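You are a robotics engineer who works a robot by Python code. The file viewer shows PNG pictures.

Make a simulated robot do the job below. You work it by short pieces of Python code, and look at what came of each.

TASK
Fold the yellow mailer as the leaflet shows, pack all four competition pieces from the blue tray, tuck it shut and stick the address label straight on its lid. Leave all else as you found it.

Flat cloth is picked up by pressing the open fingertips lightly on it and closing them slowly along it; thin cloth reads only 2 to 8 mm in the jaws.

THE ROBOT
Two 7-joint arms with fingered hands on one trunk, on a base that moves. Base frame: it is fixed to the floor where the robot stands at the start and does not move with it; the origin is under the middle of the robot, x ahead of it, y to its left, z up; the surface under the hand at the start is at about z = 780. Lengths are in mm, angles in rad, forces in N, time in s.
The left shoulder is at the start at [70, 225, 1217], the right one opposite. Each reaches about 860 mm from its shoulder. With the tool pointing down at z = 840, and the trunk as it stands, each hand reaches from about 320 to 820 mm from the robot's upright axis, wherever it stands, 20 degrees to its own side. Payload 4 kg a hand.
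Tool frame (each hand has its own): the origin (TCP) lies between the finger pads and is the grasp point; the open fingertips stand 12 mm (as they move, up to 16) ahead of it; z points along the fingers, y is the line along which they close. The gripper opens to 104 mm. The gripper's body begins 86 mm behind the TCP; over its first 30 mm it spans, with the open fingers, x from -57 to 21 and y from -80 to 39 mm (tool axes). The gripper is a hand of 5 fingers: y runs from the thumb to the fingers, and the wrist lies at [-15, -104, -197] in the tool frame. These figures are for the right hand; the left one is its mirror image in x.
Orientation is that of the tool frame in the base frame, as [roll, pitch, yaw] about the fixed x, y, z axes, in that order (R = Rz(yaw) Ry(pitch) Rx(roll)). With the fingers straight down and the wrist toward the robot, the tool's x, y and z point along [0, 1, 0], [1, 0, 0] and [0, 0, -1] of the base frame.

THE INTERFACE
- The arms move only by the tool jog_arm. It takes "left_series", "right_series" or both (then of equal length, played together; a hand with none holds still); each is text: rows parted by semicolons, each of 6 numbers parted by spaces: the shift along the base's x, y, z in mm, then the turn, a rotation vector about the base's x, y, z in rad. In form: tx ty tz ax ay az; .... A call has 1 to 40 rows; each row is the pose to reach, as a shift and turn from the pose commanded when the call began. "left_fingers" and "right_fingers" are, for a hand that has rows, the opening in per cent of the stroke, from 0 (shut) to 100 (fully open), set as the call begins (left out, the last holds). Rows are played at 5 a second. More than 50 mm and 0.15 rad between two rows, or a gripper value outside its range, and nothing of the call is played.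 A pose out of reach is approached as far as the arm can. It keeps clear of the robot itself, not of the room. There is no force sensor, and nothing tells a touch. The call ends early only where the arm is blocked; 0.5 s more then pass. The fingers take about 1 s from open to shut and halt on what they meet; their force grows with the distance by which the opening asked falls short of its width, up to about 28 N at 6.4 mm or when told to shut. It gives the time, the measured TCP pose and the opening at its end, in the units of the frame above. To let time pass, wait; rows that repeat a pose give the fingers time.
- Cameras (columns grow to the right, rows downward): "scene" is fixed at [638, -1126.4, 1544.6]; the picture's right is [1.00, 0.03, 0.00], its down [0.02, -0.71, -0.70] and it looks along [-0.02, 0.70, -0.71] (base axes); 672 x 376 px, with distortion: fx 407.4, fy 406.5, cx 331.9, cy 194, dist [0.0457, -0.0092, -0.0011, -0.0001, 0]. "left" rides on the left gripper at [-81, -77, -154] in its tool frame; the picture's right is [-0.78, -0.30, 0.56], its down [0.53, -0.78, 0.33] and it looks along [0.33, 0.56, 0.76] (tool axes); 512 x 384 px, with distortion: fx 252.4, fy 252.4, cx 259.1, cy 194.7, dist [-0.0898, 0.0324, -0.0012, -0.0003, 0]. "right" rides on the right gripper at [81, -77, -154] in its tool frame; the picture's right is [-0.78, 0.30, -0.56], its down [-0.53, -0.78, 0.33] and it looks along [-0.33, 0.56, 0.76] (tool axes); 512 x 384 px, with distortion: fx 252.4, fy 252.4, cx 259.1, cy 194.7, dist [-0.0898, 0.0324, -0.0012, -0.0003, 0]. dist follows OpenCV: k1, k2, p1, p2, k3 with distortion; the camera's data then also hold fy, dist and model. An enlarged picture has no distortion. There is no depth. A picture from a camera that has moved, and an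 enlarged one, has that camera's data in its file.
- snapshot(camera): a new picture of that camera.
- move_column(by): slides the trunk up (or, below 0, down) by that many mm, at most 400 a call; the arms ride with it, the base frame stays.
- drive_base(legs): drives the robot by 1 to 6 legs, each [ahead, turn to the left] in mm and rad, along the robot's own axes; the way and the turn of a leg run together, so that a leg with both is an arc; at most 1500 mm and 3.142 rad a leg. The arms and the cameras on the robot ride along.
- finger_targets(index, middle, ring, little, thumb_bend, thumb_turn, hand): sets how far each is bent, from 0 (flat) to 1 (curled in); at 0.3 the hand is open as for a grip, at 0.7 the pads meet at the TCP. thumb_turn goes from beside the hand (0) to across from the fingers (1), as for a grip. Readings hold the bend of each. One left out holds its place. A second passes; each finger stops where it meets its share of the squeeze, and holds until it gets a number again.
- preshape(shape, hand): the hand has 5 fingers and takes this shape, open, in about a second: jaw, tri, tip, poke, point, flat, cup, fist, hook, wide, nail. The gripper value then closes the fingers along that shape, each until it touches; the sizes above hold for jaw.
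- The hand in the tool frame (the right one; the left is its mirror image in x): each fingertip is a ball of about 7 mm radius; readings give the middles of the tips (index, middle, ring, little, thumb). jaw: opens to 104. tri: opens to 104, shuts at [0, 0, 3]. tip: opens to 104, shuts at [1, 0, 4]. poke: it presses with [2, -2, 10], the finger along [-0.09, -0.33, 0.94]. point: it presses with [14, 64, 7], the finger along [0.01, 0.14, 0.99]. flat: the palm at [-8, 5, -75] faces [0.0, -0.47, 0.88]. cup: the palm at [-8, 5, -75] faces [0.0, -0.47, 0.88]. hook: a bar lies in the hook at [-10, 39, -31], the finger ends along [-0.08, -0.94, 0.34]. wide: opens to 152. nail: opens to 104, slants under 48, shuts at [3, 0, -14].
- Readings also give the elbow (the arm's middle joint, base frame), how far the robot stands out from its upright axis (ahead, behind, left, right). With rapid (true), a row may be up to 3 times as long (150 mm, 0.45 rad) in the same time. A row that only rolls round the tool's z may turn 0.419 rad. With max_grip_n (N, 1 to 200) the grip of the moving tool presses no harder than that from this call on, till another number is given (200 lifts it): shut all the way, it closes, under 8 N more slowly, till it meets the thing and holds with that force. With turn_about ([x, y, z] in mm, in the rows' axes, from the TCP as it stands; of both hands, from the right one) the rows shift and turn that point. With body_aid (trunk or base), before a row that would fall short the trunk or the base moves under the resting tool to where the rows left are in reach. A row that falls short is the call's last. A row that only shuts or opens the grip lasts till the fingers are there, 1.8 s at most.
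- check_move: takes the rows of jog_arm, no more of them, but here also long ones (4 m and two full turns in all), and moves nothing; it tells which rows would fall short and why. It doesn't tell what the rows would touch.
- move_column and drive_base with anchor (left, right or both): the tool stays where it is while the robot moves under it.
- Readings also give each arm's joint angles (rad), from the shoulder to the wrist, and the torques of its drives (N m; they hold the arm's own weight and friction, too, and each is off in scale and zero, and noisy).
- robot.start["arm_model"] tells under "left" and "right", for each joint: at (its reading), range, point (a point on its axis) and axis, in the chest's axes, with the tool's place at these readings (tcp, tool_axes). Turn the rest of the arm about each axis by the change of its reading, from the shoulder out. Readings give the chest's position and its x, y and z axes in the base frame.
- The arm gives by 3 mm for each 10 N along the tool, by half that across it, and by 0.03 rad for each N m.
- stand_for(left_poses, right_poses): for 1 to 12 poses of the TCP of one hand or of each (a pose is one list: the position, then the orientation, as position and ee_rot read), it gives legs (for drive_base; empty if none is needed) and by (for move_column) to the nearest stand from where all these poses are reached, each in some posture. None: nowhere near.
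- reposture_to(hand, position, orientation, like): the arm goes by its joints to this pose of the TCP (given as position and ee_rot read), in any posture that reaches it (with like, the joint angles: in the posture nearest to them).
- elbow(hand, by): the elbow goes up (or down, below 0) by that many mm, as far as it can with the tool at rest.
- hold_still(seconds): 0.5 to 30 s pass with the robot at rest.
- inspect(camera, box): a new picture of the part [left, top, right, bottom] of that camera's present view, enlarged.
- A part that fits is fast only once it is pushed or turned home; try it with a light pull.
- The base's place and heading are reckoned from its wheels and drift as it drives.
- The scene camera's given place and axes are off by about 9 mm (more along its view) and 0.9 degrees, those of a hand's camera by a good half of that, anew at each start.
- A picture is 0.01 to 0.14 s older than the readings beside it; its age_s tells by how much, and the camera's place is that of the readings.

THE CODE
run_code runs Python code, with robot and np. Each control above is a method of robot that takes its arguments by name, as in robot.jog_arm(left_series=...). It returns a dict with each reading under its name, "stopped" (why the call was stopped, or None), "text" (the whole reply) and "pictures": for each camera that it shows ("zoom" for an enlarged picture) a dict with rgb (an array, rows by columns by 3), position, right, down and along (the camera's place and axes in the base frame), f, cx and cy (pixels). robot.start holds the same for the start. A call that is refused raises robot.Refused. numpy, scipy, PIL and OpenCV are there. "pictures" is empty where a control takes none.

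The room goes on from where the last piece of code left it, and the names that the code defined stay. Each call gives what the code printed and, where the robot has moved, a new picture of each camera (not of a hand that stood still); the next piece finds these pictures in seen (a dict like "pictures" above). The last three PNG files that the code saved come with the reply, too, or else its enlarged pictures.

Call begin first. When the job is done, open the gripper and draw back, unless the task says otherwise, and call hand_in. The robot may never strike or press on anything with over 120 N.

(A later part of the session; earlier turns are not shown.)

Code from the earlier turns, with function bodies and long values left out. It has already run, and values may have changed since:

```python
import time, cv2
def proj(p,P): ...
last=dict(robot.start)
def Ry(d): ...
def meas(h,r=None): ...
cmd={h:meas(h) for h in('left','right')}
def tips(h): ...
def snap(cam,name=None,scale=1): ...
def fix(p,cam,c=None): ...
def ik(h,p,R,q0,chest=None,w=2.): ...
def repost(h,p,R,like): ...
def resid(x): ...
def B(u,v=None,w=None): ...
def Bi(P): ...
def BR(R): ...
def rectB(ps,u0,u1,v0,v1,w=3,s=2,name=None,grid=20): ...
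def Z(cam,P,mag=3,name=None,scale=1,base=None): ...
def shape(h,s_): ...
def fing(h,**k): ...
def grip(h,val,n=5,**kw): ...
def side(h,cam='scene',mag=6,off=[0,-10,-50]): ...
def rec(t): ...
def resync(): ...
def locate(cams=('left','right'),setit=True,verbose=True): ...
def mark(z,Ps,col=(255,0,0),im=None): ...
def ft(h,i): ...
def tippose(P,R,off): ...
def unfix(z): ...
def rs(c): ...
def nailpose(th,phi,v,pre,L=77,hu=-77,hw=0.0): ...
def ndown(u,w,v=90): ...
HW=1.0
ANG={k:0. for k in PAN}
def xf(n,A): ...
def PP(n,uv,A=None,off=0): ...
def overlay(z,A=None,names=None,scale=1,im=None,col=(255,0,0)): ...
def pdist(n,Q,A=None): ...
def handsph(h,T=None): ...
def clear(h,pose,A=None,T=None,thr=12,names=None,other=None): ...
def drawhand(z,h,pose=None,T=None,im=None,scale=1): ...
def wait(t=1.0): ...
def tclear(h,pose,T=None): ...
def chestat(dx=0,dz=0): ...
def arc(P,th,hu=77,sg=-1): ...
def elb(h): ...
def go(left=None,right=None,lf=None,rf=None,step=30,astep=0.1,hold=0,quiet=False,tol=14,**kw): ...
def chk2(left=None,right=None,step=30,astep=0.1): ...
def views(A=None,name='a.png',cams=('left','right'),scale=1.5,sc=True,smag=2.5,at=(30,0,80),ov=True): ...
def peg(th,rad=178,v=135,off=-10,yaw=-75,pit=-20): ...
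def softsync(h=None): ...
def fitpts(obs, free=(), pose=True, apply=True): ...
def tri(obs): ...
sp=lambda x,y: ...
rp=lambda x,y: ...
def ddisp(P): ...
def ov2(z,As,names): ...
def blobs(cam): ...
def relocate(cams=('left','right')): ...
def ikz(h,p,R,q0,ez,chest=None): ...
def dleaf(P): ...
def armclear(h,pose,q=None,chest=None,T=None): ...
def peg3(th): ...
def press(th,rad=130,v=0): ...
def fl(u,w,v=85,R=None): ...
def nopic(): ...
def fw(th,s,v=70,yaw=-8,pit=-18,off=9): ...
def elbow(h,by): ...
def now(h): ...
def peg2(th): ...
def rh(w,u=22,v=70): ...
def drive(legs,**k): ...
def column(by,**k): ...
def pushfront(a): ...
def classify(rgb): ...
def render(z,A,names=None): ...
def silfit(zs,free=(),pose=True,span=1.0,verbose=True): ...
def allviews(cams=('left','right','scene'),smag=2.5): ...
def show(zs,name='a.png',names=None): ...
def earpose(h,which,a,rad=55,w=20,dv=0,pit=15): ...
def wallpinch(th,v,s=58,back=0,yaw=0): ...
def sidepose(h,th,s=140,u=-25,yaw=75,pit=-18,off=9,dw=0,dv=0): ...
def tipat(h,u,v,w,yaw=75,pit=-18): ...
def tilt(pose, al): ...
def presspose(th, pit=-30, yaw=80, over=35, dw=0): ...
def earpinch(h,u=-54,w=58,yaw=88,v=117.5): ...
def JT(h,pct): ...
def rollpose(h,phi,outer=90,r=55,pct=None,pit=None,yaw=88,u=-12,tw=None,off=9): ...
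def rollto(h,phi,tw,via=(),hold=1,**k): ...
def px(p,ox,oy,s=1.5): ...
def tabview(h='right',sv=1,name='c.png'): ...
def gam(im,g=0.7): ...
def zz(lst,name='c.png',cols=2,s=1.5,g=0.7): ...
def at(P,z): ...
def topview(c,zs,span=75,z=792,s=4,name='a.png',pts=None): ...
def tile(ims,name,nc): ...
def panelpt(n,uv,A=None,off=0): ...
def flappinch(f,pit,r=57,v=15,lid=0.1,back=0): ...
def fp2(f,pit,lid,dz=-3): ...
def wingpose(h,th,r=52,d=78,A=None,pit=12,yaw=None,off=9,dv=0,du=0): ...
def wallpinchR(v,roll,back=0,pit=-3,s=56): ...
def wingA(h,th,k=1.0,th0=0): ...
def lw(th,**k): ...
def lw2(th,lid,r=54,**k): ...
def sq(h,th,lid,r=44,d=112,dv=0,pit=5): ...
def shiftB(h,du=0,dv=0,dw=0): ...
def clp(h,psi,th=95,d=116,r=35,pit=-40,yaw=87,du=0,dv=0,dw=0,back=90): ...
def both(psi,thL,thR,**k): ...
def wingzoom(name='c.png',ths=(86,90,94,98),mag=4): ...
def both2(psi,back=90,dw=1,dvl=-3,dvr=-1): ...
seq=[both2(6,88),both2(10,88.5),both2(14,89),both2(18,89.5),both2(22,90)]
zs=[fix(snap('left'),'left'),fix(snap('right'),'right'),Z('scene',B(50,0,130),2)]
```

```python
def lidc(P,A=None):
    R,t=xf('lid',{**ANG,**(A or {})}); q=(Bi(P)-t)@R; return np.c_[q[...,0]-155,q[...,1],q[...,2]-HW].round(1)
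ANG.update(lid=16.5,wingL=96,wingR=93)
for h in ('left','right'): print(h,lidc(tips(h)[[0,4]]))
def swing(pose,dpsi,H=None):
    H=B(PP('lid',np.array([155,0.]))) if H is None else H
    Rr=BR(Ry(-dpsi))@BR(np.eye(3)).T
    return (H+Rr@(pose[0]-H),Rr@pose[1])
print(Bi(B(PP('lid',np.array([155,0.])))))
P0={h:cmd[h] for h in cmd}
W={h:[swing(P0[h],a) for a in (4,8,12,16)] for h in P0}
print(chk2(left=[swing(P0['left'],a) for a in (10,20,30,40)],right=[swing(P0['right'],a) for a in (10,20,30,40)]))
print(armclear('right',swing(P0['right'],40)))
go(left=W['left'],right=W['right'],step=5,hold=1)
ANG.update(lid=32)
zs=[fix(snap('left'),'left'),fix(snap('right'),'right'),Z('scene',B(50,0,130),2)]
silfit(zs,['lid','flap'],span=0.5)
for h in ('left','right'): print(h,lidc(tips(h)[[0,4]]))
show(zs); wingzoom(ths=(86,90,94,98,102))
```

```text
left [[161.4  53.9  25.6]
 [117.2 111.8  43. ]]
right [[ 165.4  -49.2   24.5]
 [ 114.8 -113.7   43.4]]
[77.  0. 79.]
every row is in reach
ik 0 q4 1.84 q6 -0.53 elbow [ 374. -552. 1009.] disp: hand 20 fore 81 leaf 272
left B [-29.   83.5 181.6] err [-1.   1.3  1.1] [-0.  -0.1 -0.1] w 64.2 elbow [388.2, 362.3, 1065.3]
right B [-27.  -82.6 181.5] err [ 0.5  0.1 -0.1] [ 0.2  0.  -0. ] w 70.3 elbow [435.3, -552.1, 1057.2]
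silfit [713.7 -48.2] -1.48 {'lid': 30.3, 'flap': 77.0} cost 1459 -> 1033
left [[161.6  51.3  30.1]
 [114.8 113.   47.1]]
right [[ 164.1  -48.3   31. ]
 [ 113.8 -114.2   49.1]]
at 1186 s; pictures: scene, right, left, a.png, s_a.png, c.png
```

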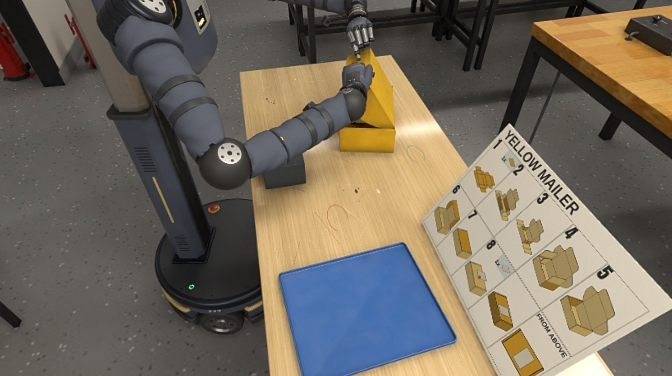

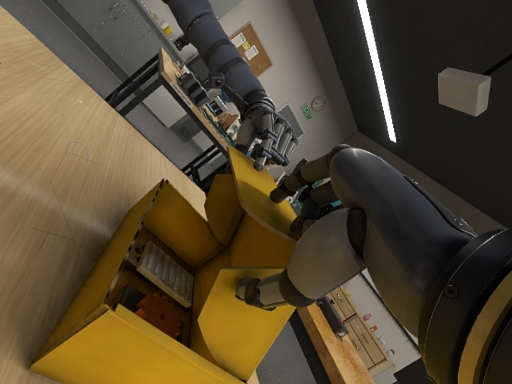

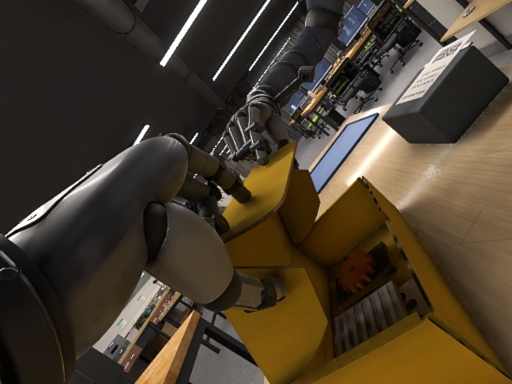

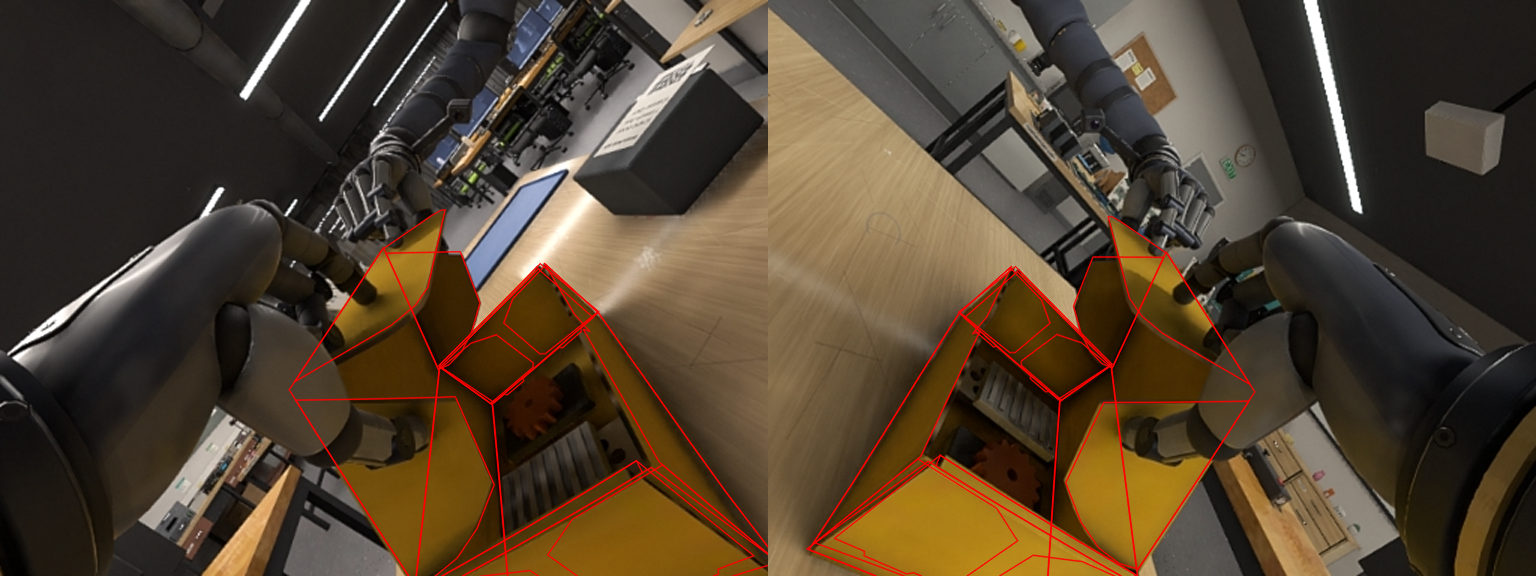

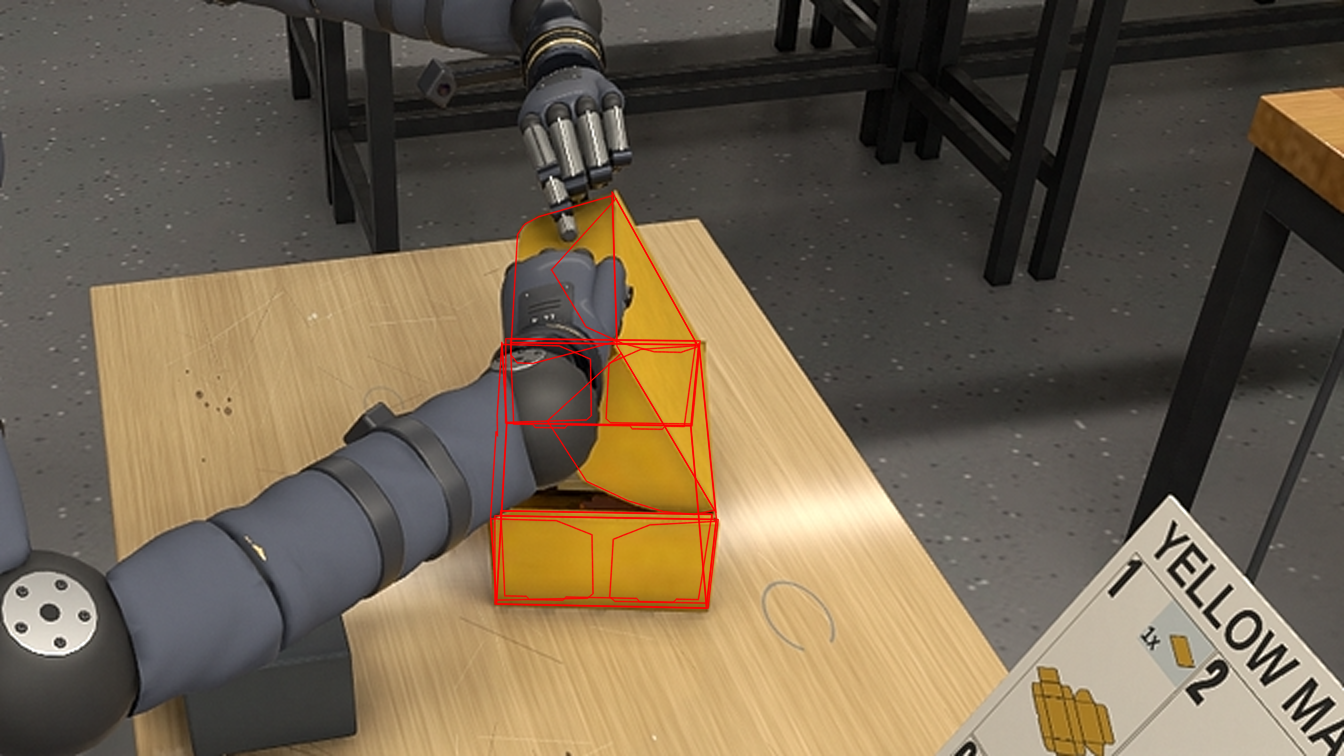

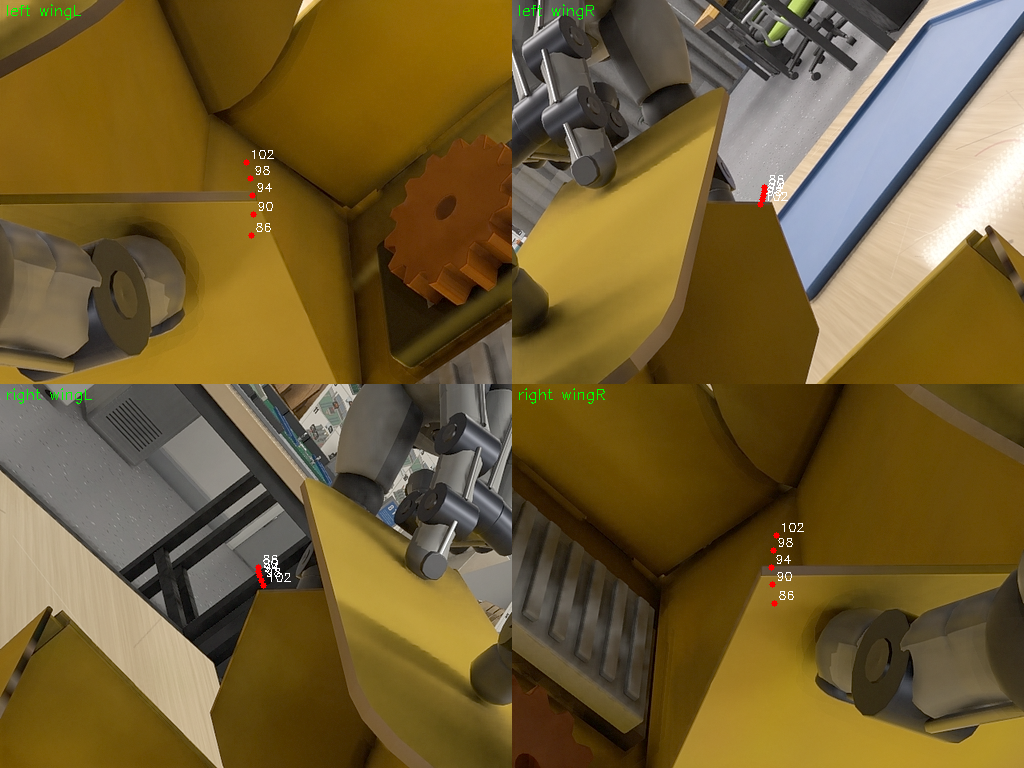

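```python
for a in (25,30,35):
    print(a,armclear('right',swing(P0['right'],a)),'|',clear('right',swing(P0['right'],a),{'lid':14+a},thr=15,names=['front','sideR','spR']))
W={h:[swing(P0[h],a) for a in (20,25,30,34)] for h in P0}
go(left=W['left'],right=W['right'],step=5,hold=1)
print(now('right'))
ANG.update(lid=47,wingL=93,wingR=93)
zs=[fix(snap('left'),'left'),fix(snap('right'),'right'),Z('scene',B(50,0,130),2)]
silfit(zs,['lid','flap'],span=0.5)
for h in ('left','right'): print(h,lidc(tips(h)[[0,4]]))
show(zs); zz([('left',B(0,-100,90),2.5),('right',B(0,100,90),2.5)],'c.png',2,1.5,0.6)
```

```text
25 ik 0 q4 1.80 q6 -0.58 elbow [ 412. -556. 1041.] disp: hand 83 fore 132 leaf 257 | 
30 ik 0 q4 1.82 q6 -0.56 elbow [ 399. -556. 1030.] disp: hand 61 fore 115 leaf 263 | 
35 ik 0 q4 1.83 q6 -0.54 elbow [ 386. -554. 1019.] disp: hand 39 fore 97 leaf 267 | 
left B [-54.   82.7 144.7] err [-1.1  0.6  0.7] [ 0.   0.  -0.1] w 64.2 elbow [345.1, 373.1, 1045.5]
right B [-55.4 -82.  144.2] err [-0.4  0.9  0.5] [ 0.   0.1 -0.3] w 71.7 elbow [388.0, -554.2, 1025.5]
ik 0 q4 1.83 q6 -0.53 elbow [ 389. -556. 1023.] disp: hand 45 fore 100 leaf 268
silfit [714.1 -47.1] -1.6 {'lid': 47.8, 'flap': 80.8} cost 1698 -> 1365
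left [[161.7  48.6  31.7]
 [115.2 110.7  48.4]]
right [[ 164.6  -49.4   33.1]
 [ 113.6 -115.2   53.3]]
at 1189 s; pictures: scene, right, left, a.png, s_a.png, c.png
```

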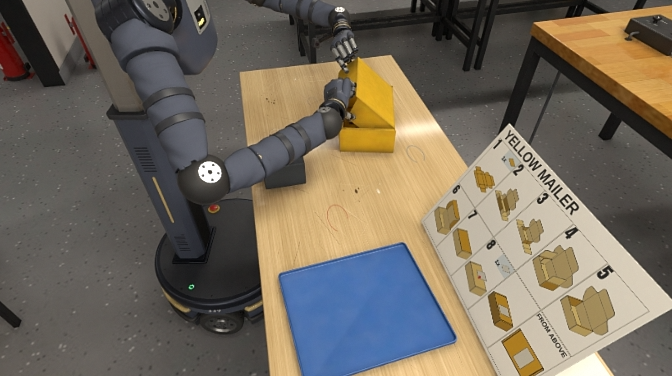

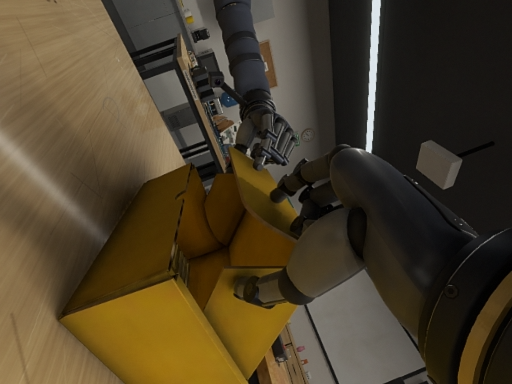

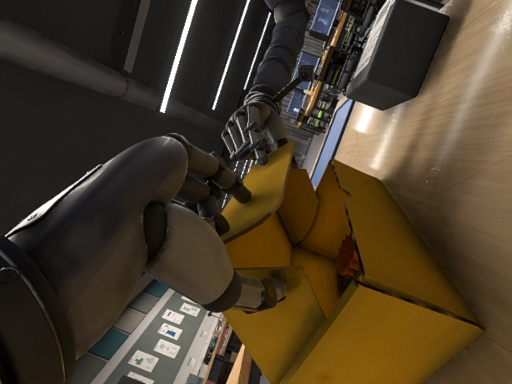

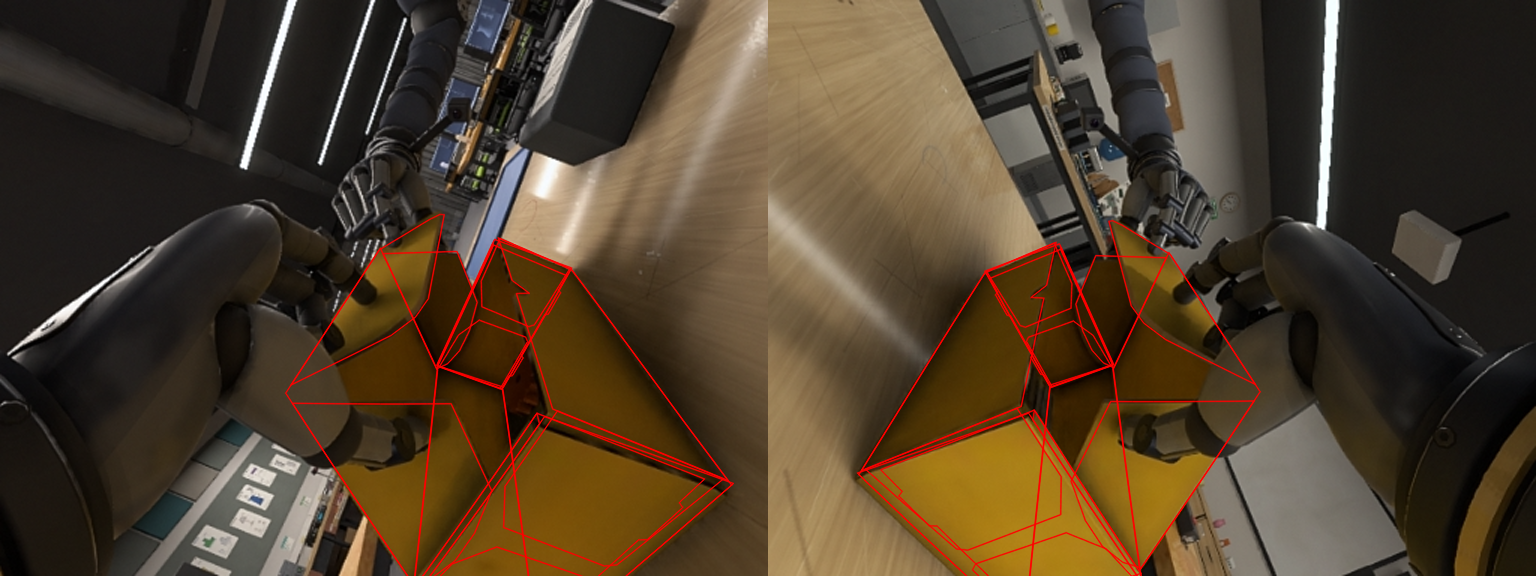

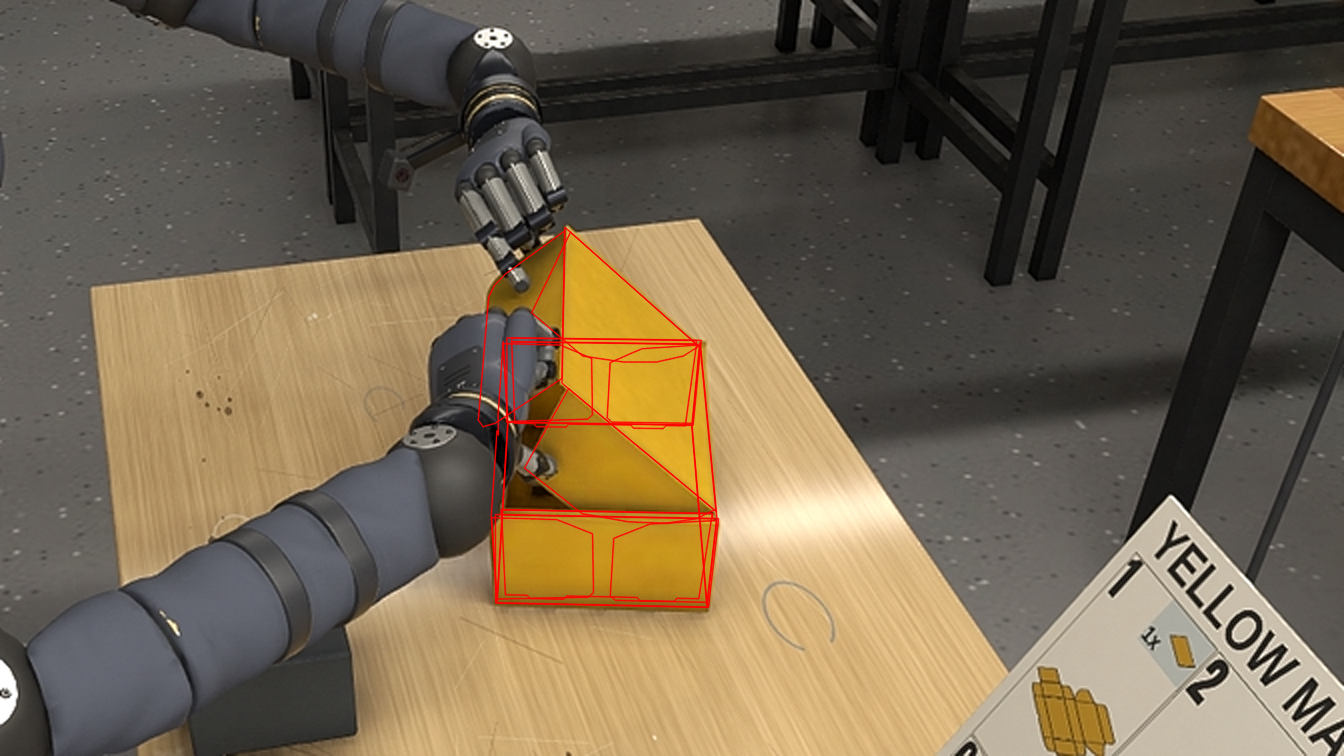

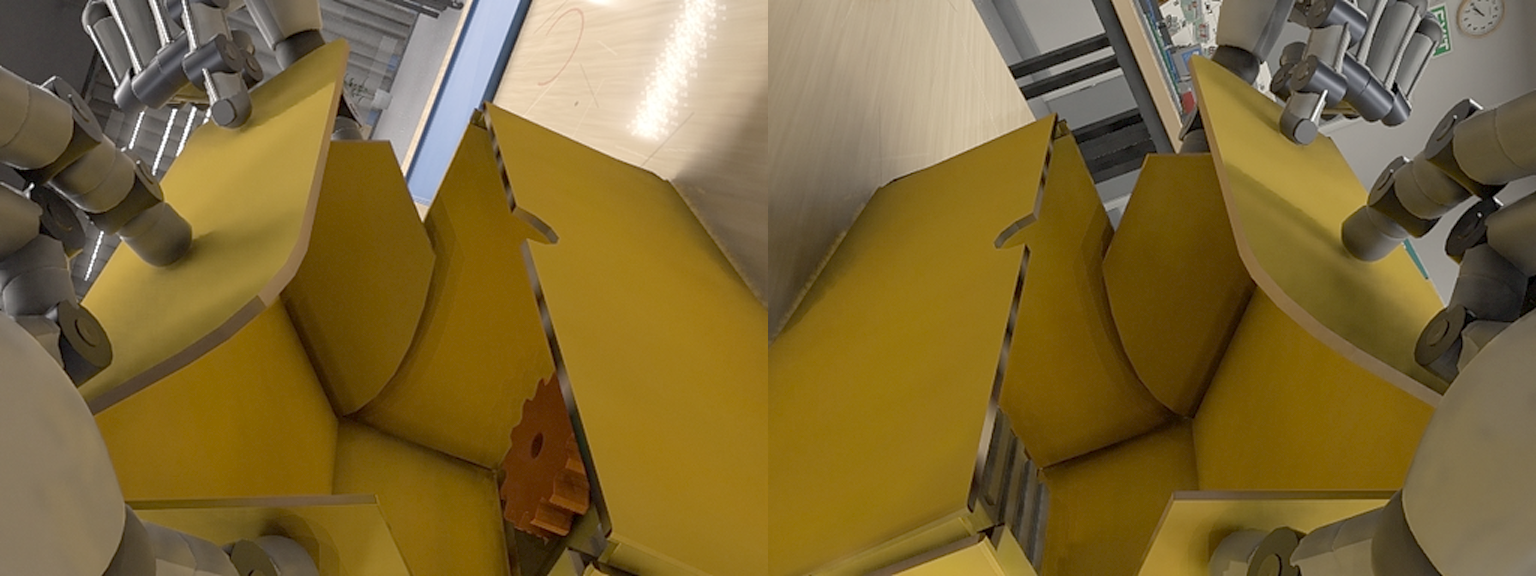

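```python
P1={h:cmd[h] for h in cmd}
def swingT(h,pose,dpsi,T=None):
    # move so that the thumb tip follows the hinge arc, orientation fixed
    t=np.array(last[h+'_fingertips'][4]); P=pose[0]+pose[1]@t
    return (pose[0]+swing((P,pose[1]),dpsi)[0]-P,pose[1])
for h in P1: print(h,clear(h,swingT(h,P1[h],6),{'lid':53.5},thr=15)); 
print(armclear('right',swingT('right',P1['right'],6)))
W={h:[swingT(h,P1[h],a) for a in (3,6)] for h in P1}
go(left=W['left'],right=W['right'],step=4,hold=1)
go(left=[shiftB('left',0,4,0),shiftB('left',0,12,2)],right=[shiftB('right',0,-4,0),shiftB('right',0,-12,2)],step=3,hold=1)
ANG.update(lid=52,wingL=88,wingR=88)
zs=[fix(snap('left'),'left'),fix(snap('right'),'right'),Z('scene',B(50,0,130),2)]
silfit(zs,['lid','flap'],span=0.5)
for h in ('left','right'): print(h,lidc(tips(h)[[0,4]]),clear(h,meas(h),thr=15))
show(zs)
```

```text
left lid:ring1 1+ | flap:index2 -5- | wingL:thumb2 -8-
right lid:ring1 3+ | flap:index2 -2- | sideR:thumb2 14+ | spR:thumb2 13- | inR:thumb2 13+ | wingR:thumb2 -2-
ik 0 q4 1.81 q6 -0.55 elbow [ 384. -553. 1016.] disp: hand 31 fore 89 leaf 263
left B [-56.9  81.7 131.3] err [ 0.2  0.7 -0.3] [ 0.   0.  -0.1] w 63.9 elbow [341.8, 365.1, 1037.7]
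right B [-58.8 -83.9 131.6] err [-0.5  0.2  0.6] [-0.1  0.  -0.4] w 70.9 elbow [383.6, -550.2, 1017.9]
left B [-59.1  93.8 132.6] err [-2.  1. -1.] [ 0.  0. -0.] w 69.0 elbow [339.8, 371.7, 1042.1]
right B [-58.6 -95.5 134.4] err [-0.2  0.6  1.4] [ 0.1  0.1 -0.4] w 73.3 elbow [376.4, -560.6, 1018.9]
silfit [716.2 -47.2] -2.1 {'lid': 52.2, 'flap': 79.4} cost 1319 -> 1017
left [[166.   56.8  34.9]
 [114.5 124.2  52.9]] lid:ring1 10+ | flap:index2 0- | wingL:thumb2 2-
right [[ 164.8  -60.4   30.3]
 [ 113.7 -127.2   52.2]] lid:ring1 9+ | flap:index2 -0- | wingR:thumb2 5-
at 1192 s; pictures: scene, right, left, a.png, s_a.png
```

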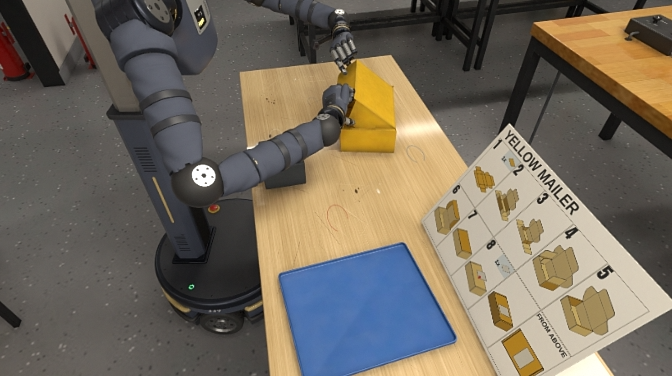

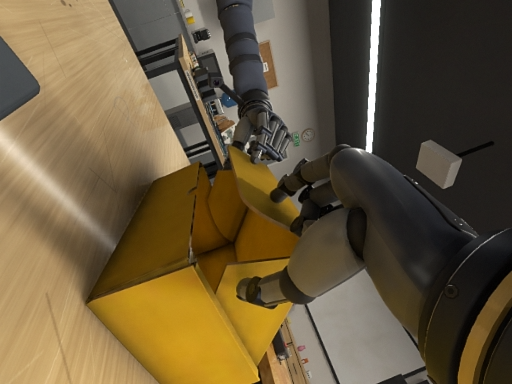

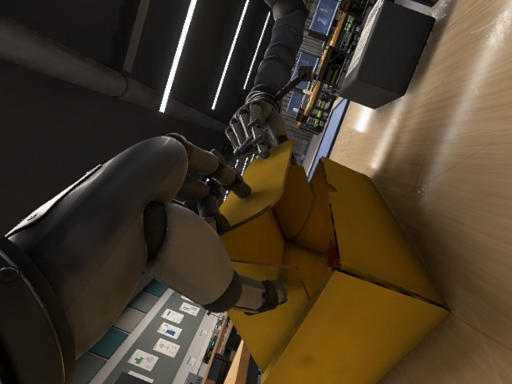

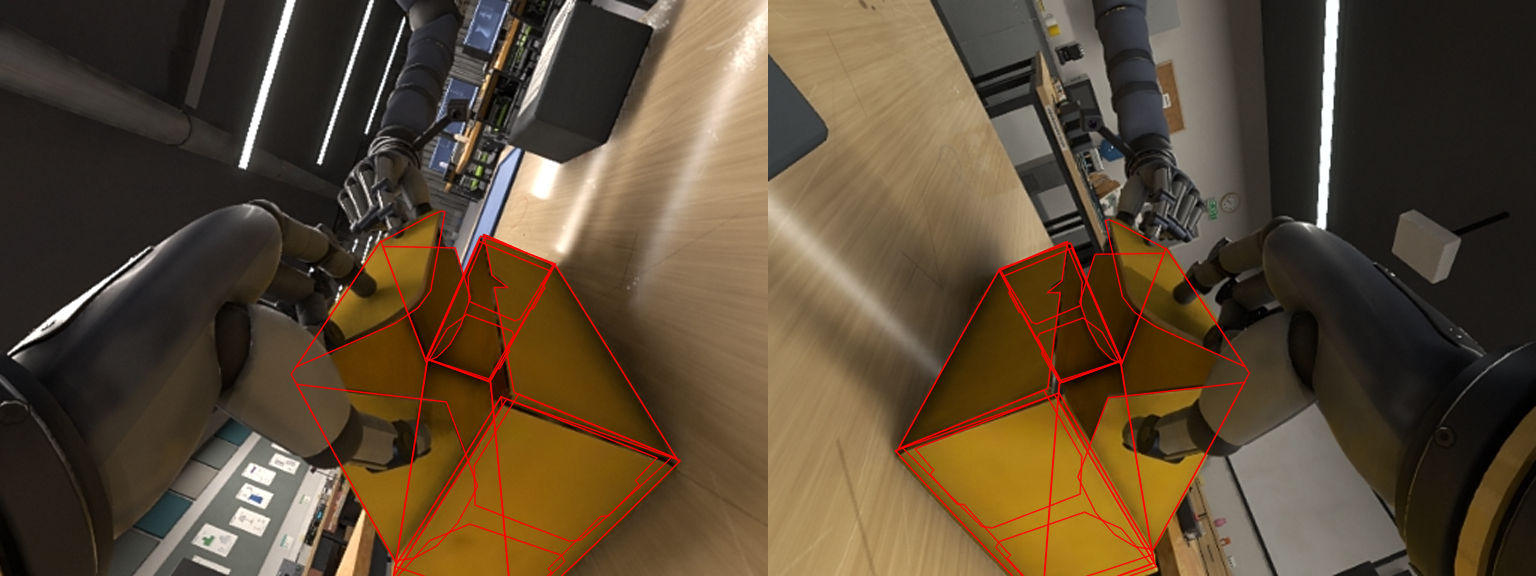

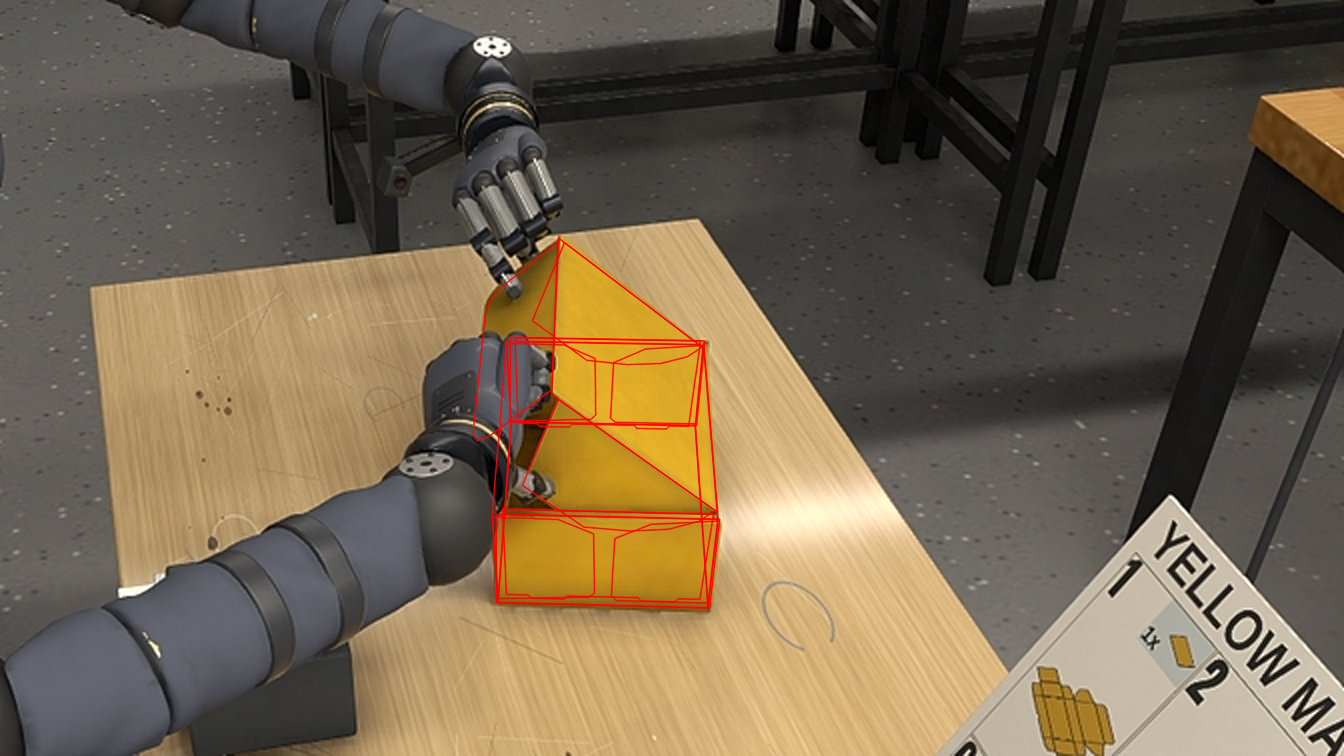

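```python
go(left=[shiftB('left',-2,3,8),shiftB('left',-2,10,25)],right=[shiftB('right',-2,-3,8),shiftB('right',-2,-10,25)],step=4,hold=1)
zs=[fix(snap('left'),'left'),fix(snap('right'),'right'),Z('scene',B(50,0,130),2)]
ANG.update(flap=72)
silfit(zs,['lid','flap'],span=0.7)
for h in ('left','right'): print(h,lidc(tips(h)[[0,4]]),clear(h,meas(h),thr=15))
show(zs)
```

```text
left B [-62.5 102.4 158.1] err [-0.5 -0.1 -0.5] [ 0.2 -0.  -0. ] w 68.9 elbow [335.3, 382.5, 1052.3]
right B [ -61.4 -104.6  158.1] err [0.2 1.9 0.1] [ 0.1  0.1 -0.3] w 73.2 elbow [382.6, -572.7, 1034.8]
silfit [716.2 -48.3] -2.1 {'lid': 41.7, 'flap': 70.4} cost 5547 -> 1540
left [[175.5  68.3  46.6]
 [122.4 134.3  56.3]] flap:index2 -1- | wingL:thumb2 12-
right [[ 174.9  -69.5   45.3]
 [ 121.  -134.8   57.5]] flap:index2 -1- | wingR:thumb2 12-
at 1195 s; pictures: scene, right, left, a.png, s_a.png
```

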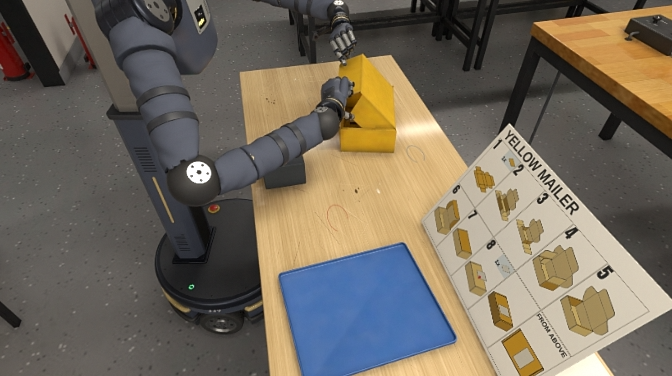

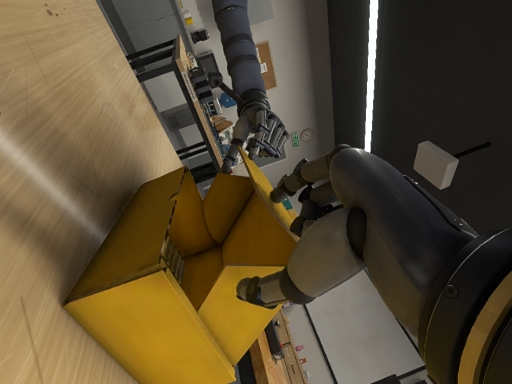

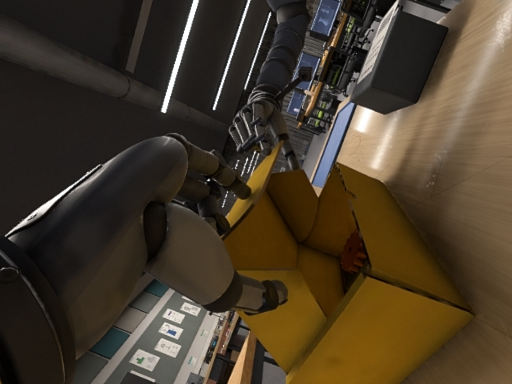

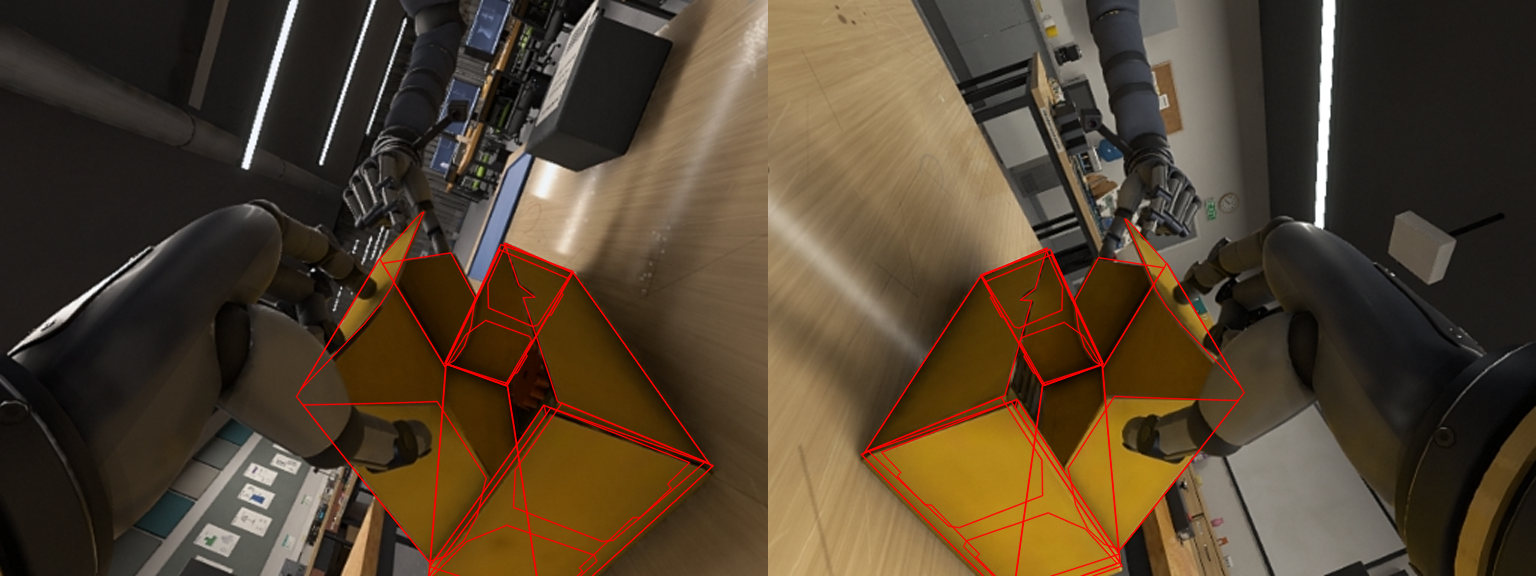

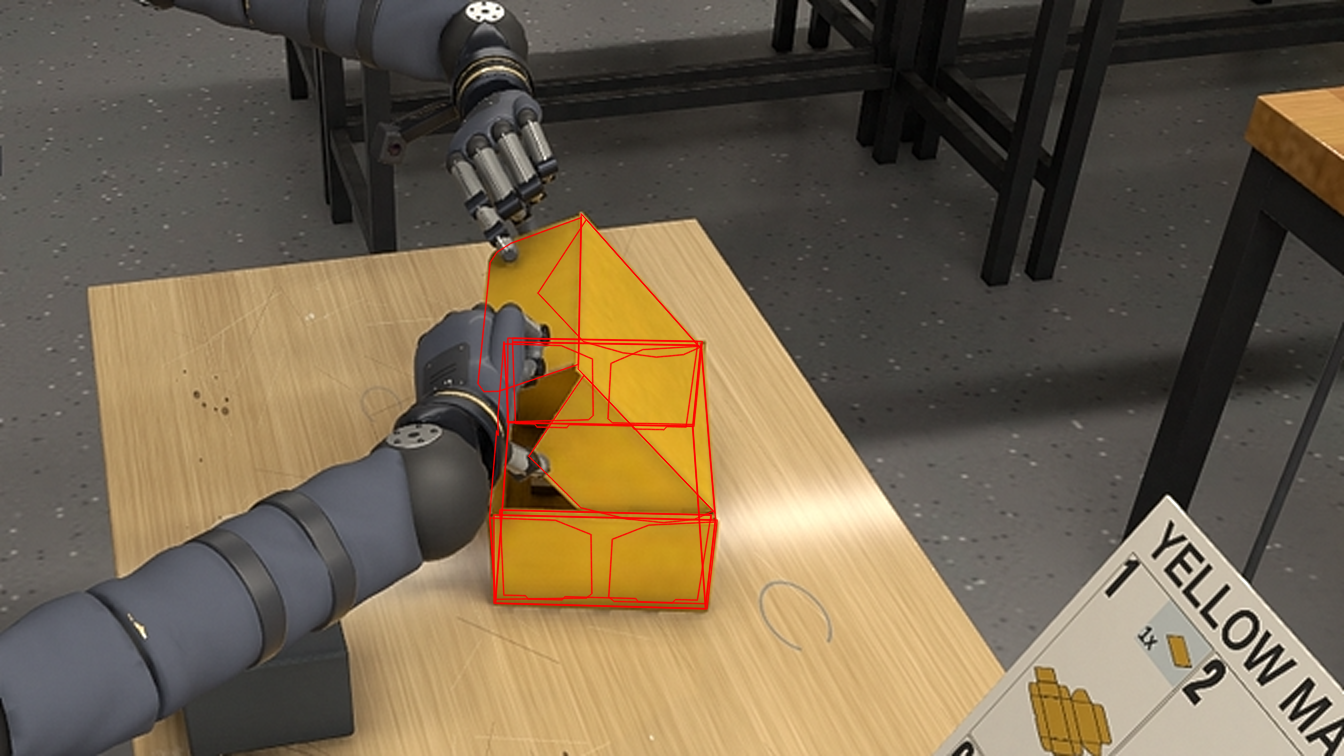

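```python
go(left=[shiftB('left',0,3,10),shiftB('left',0,10,28)],right=[shiftB('right',0,-3,10),shiftB('right',0,-10,28)],step=4,hold=1)
zs=[fix(snap('left'),'left'),fix(snap('right'),'right'),Z('scene',B(50,0,130),2)]
ANG.update(flap=67,lid=37)
silfit(zs,['lid','flap'],span=0.7)
for h in ('left','right'): print(h,lidc(tips(h)[[0,4]]),clear(h,meas(h),thr=15))
show(zs)
```

```text
left B [-62.5 113.8 185.3] err [-0.5  0.2 -1.3] [ 0.2 -0.  -0. ] w 68.9 elbow [332.3, 390.4, 1064.3]
right B [ -63.6 -116.4  187.5] err [-2.  -0.9  1.5] [ 0.1  0.1 -0.3] w 73.2 elbow [375.3, -584.2, 1052.1]
silfit [716.4 -48.3] -2.18 {'lid': 43.0, 'flap': 67.0} cost 4004 -> 1876
left [[196.7  78.5  24.2]
 [143.9 144.5  35.1]] 
right [[ 198.9  -82.5   22.7]
 [ 145.3 -147.8   36.1]]
at 1197 s; pictures: scene, right, left, a.png, s_a.png
```

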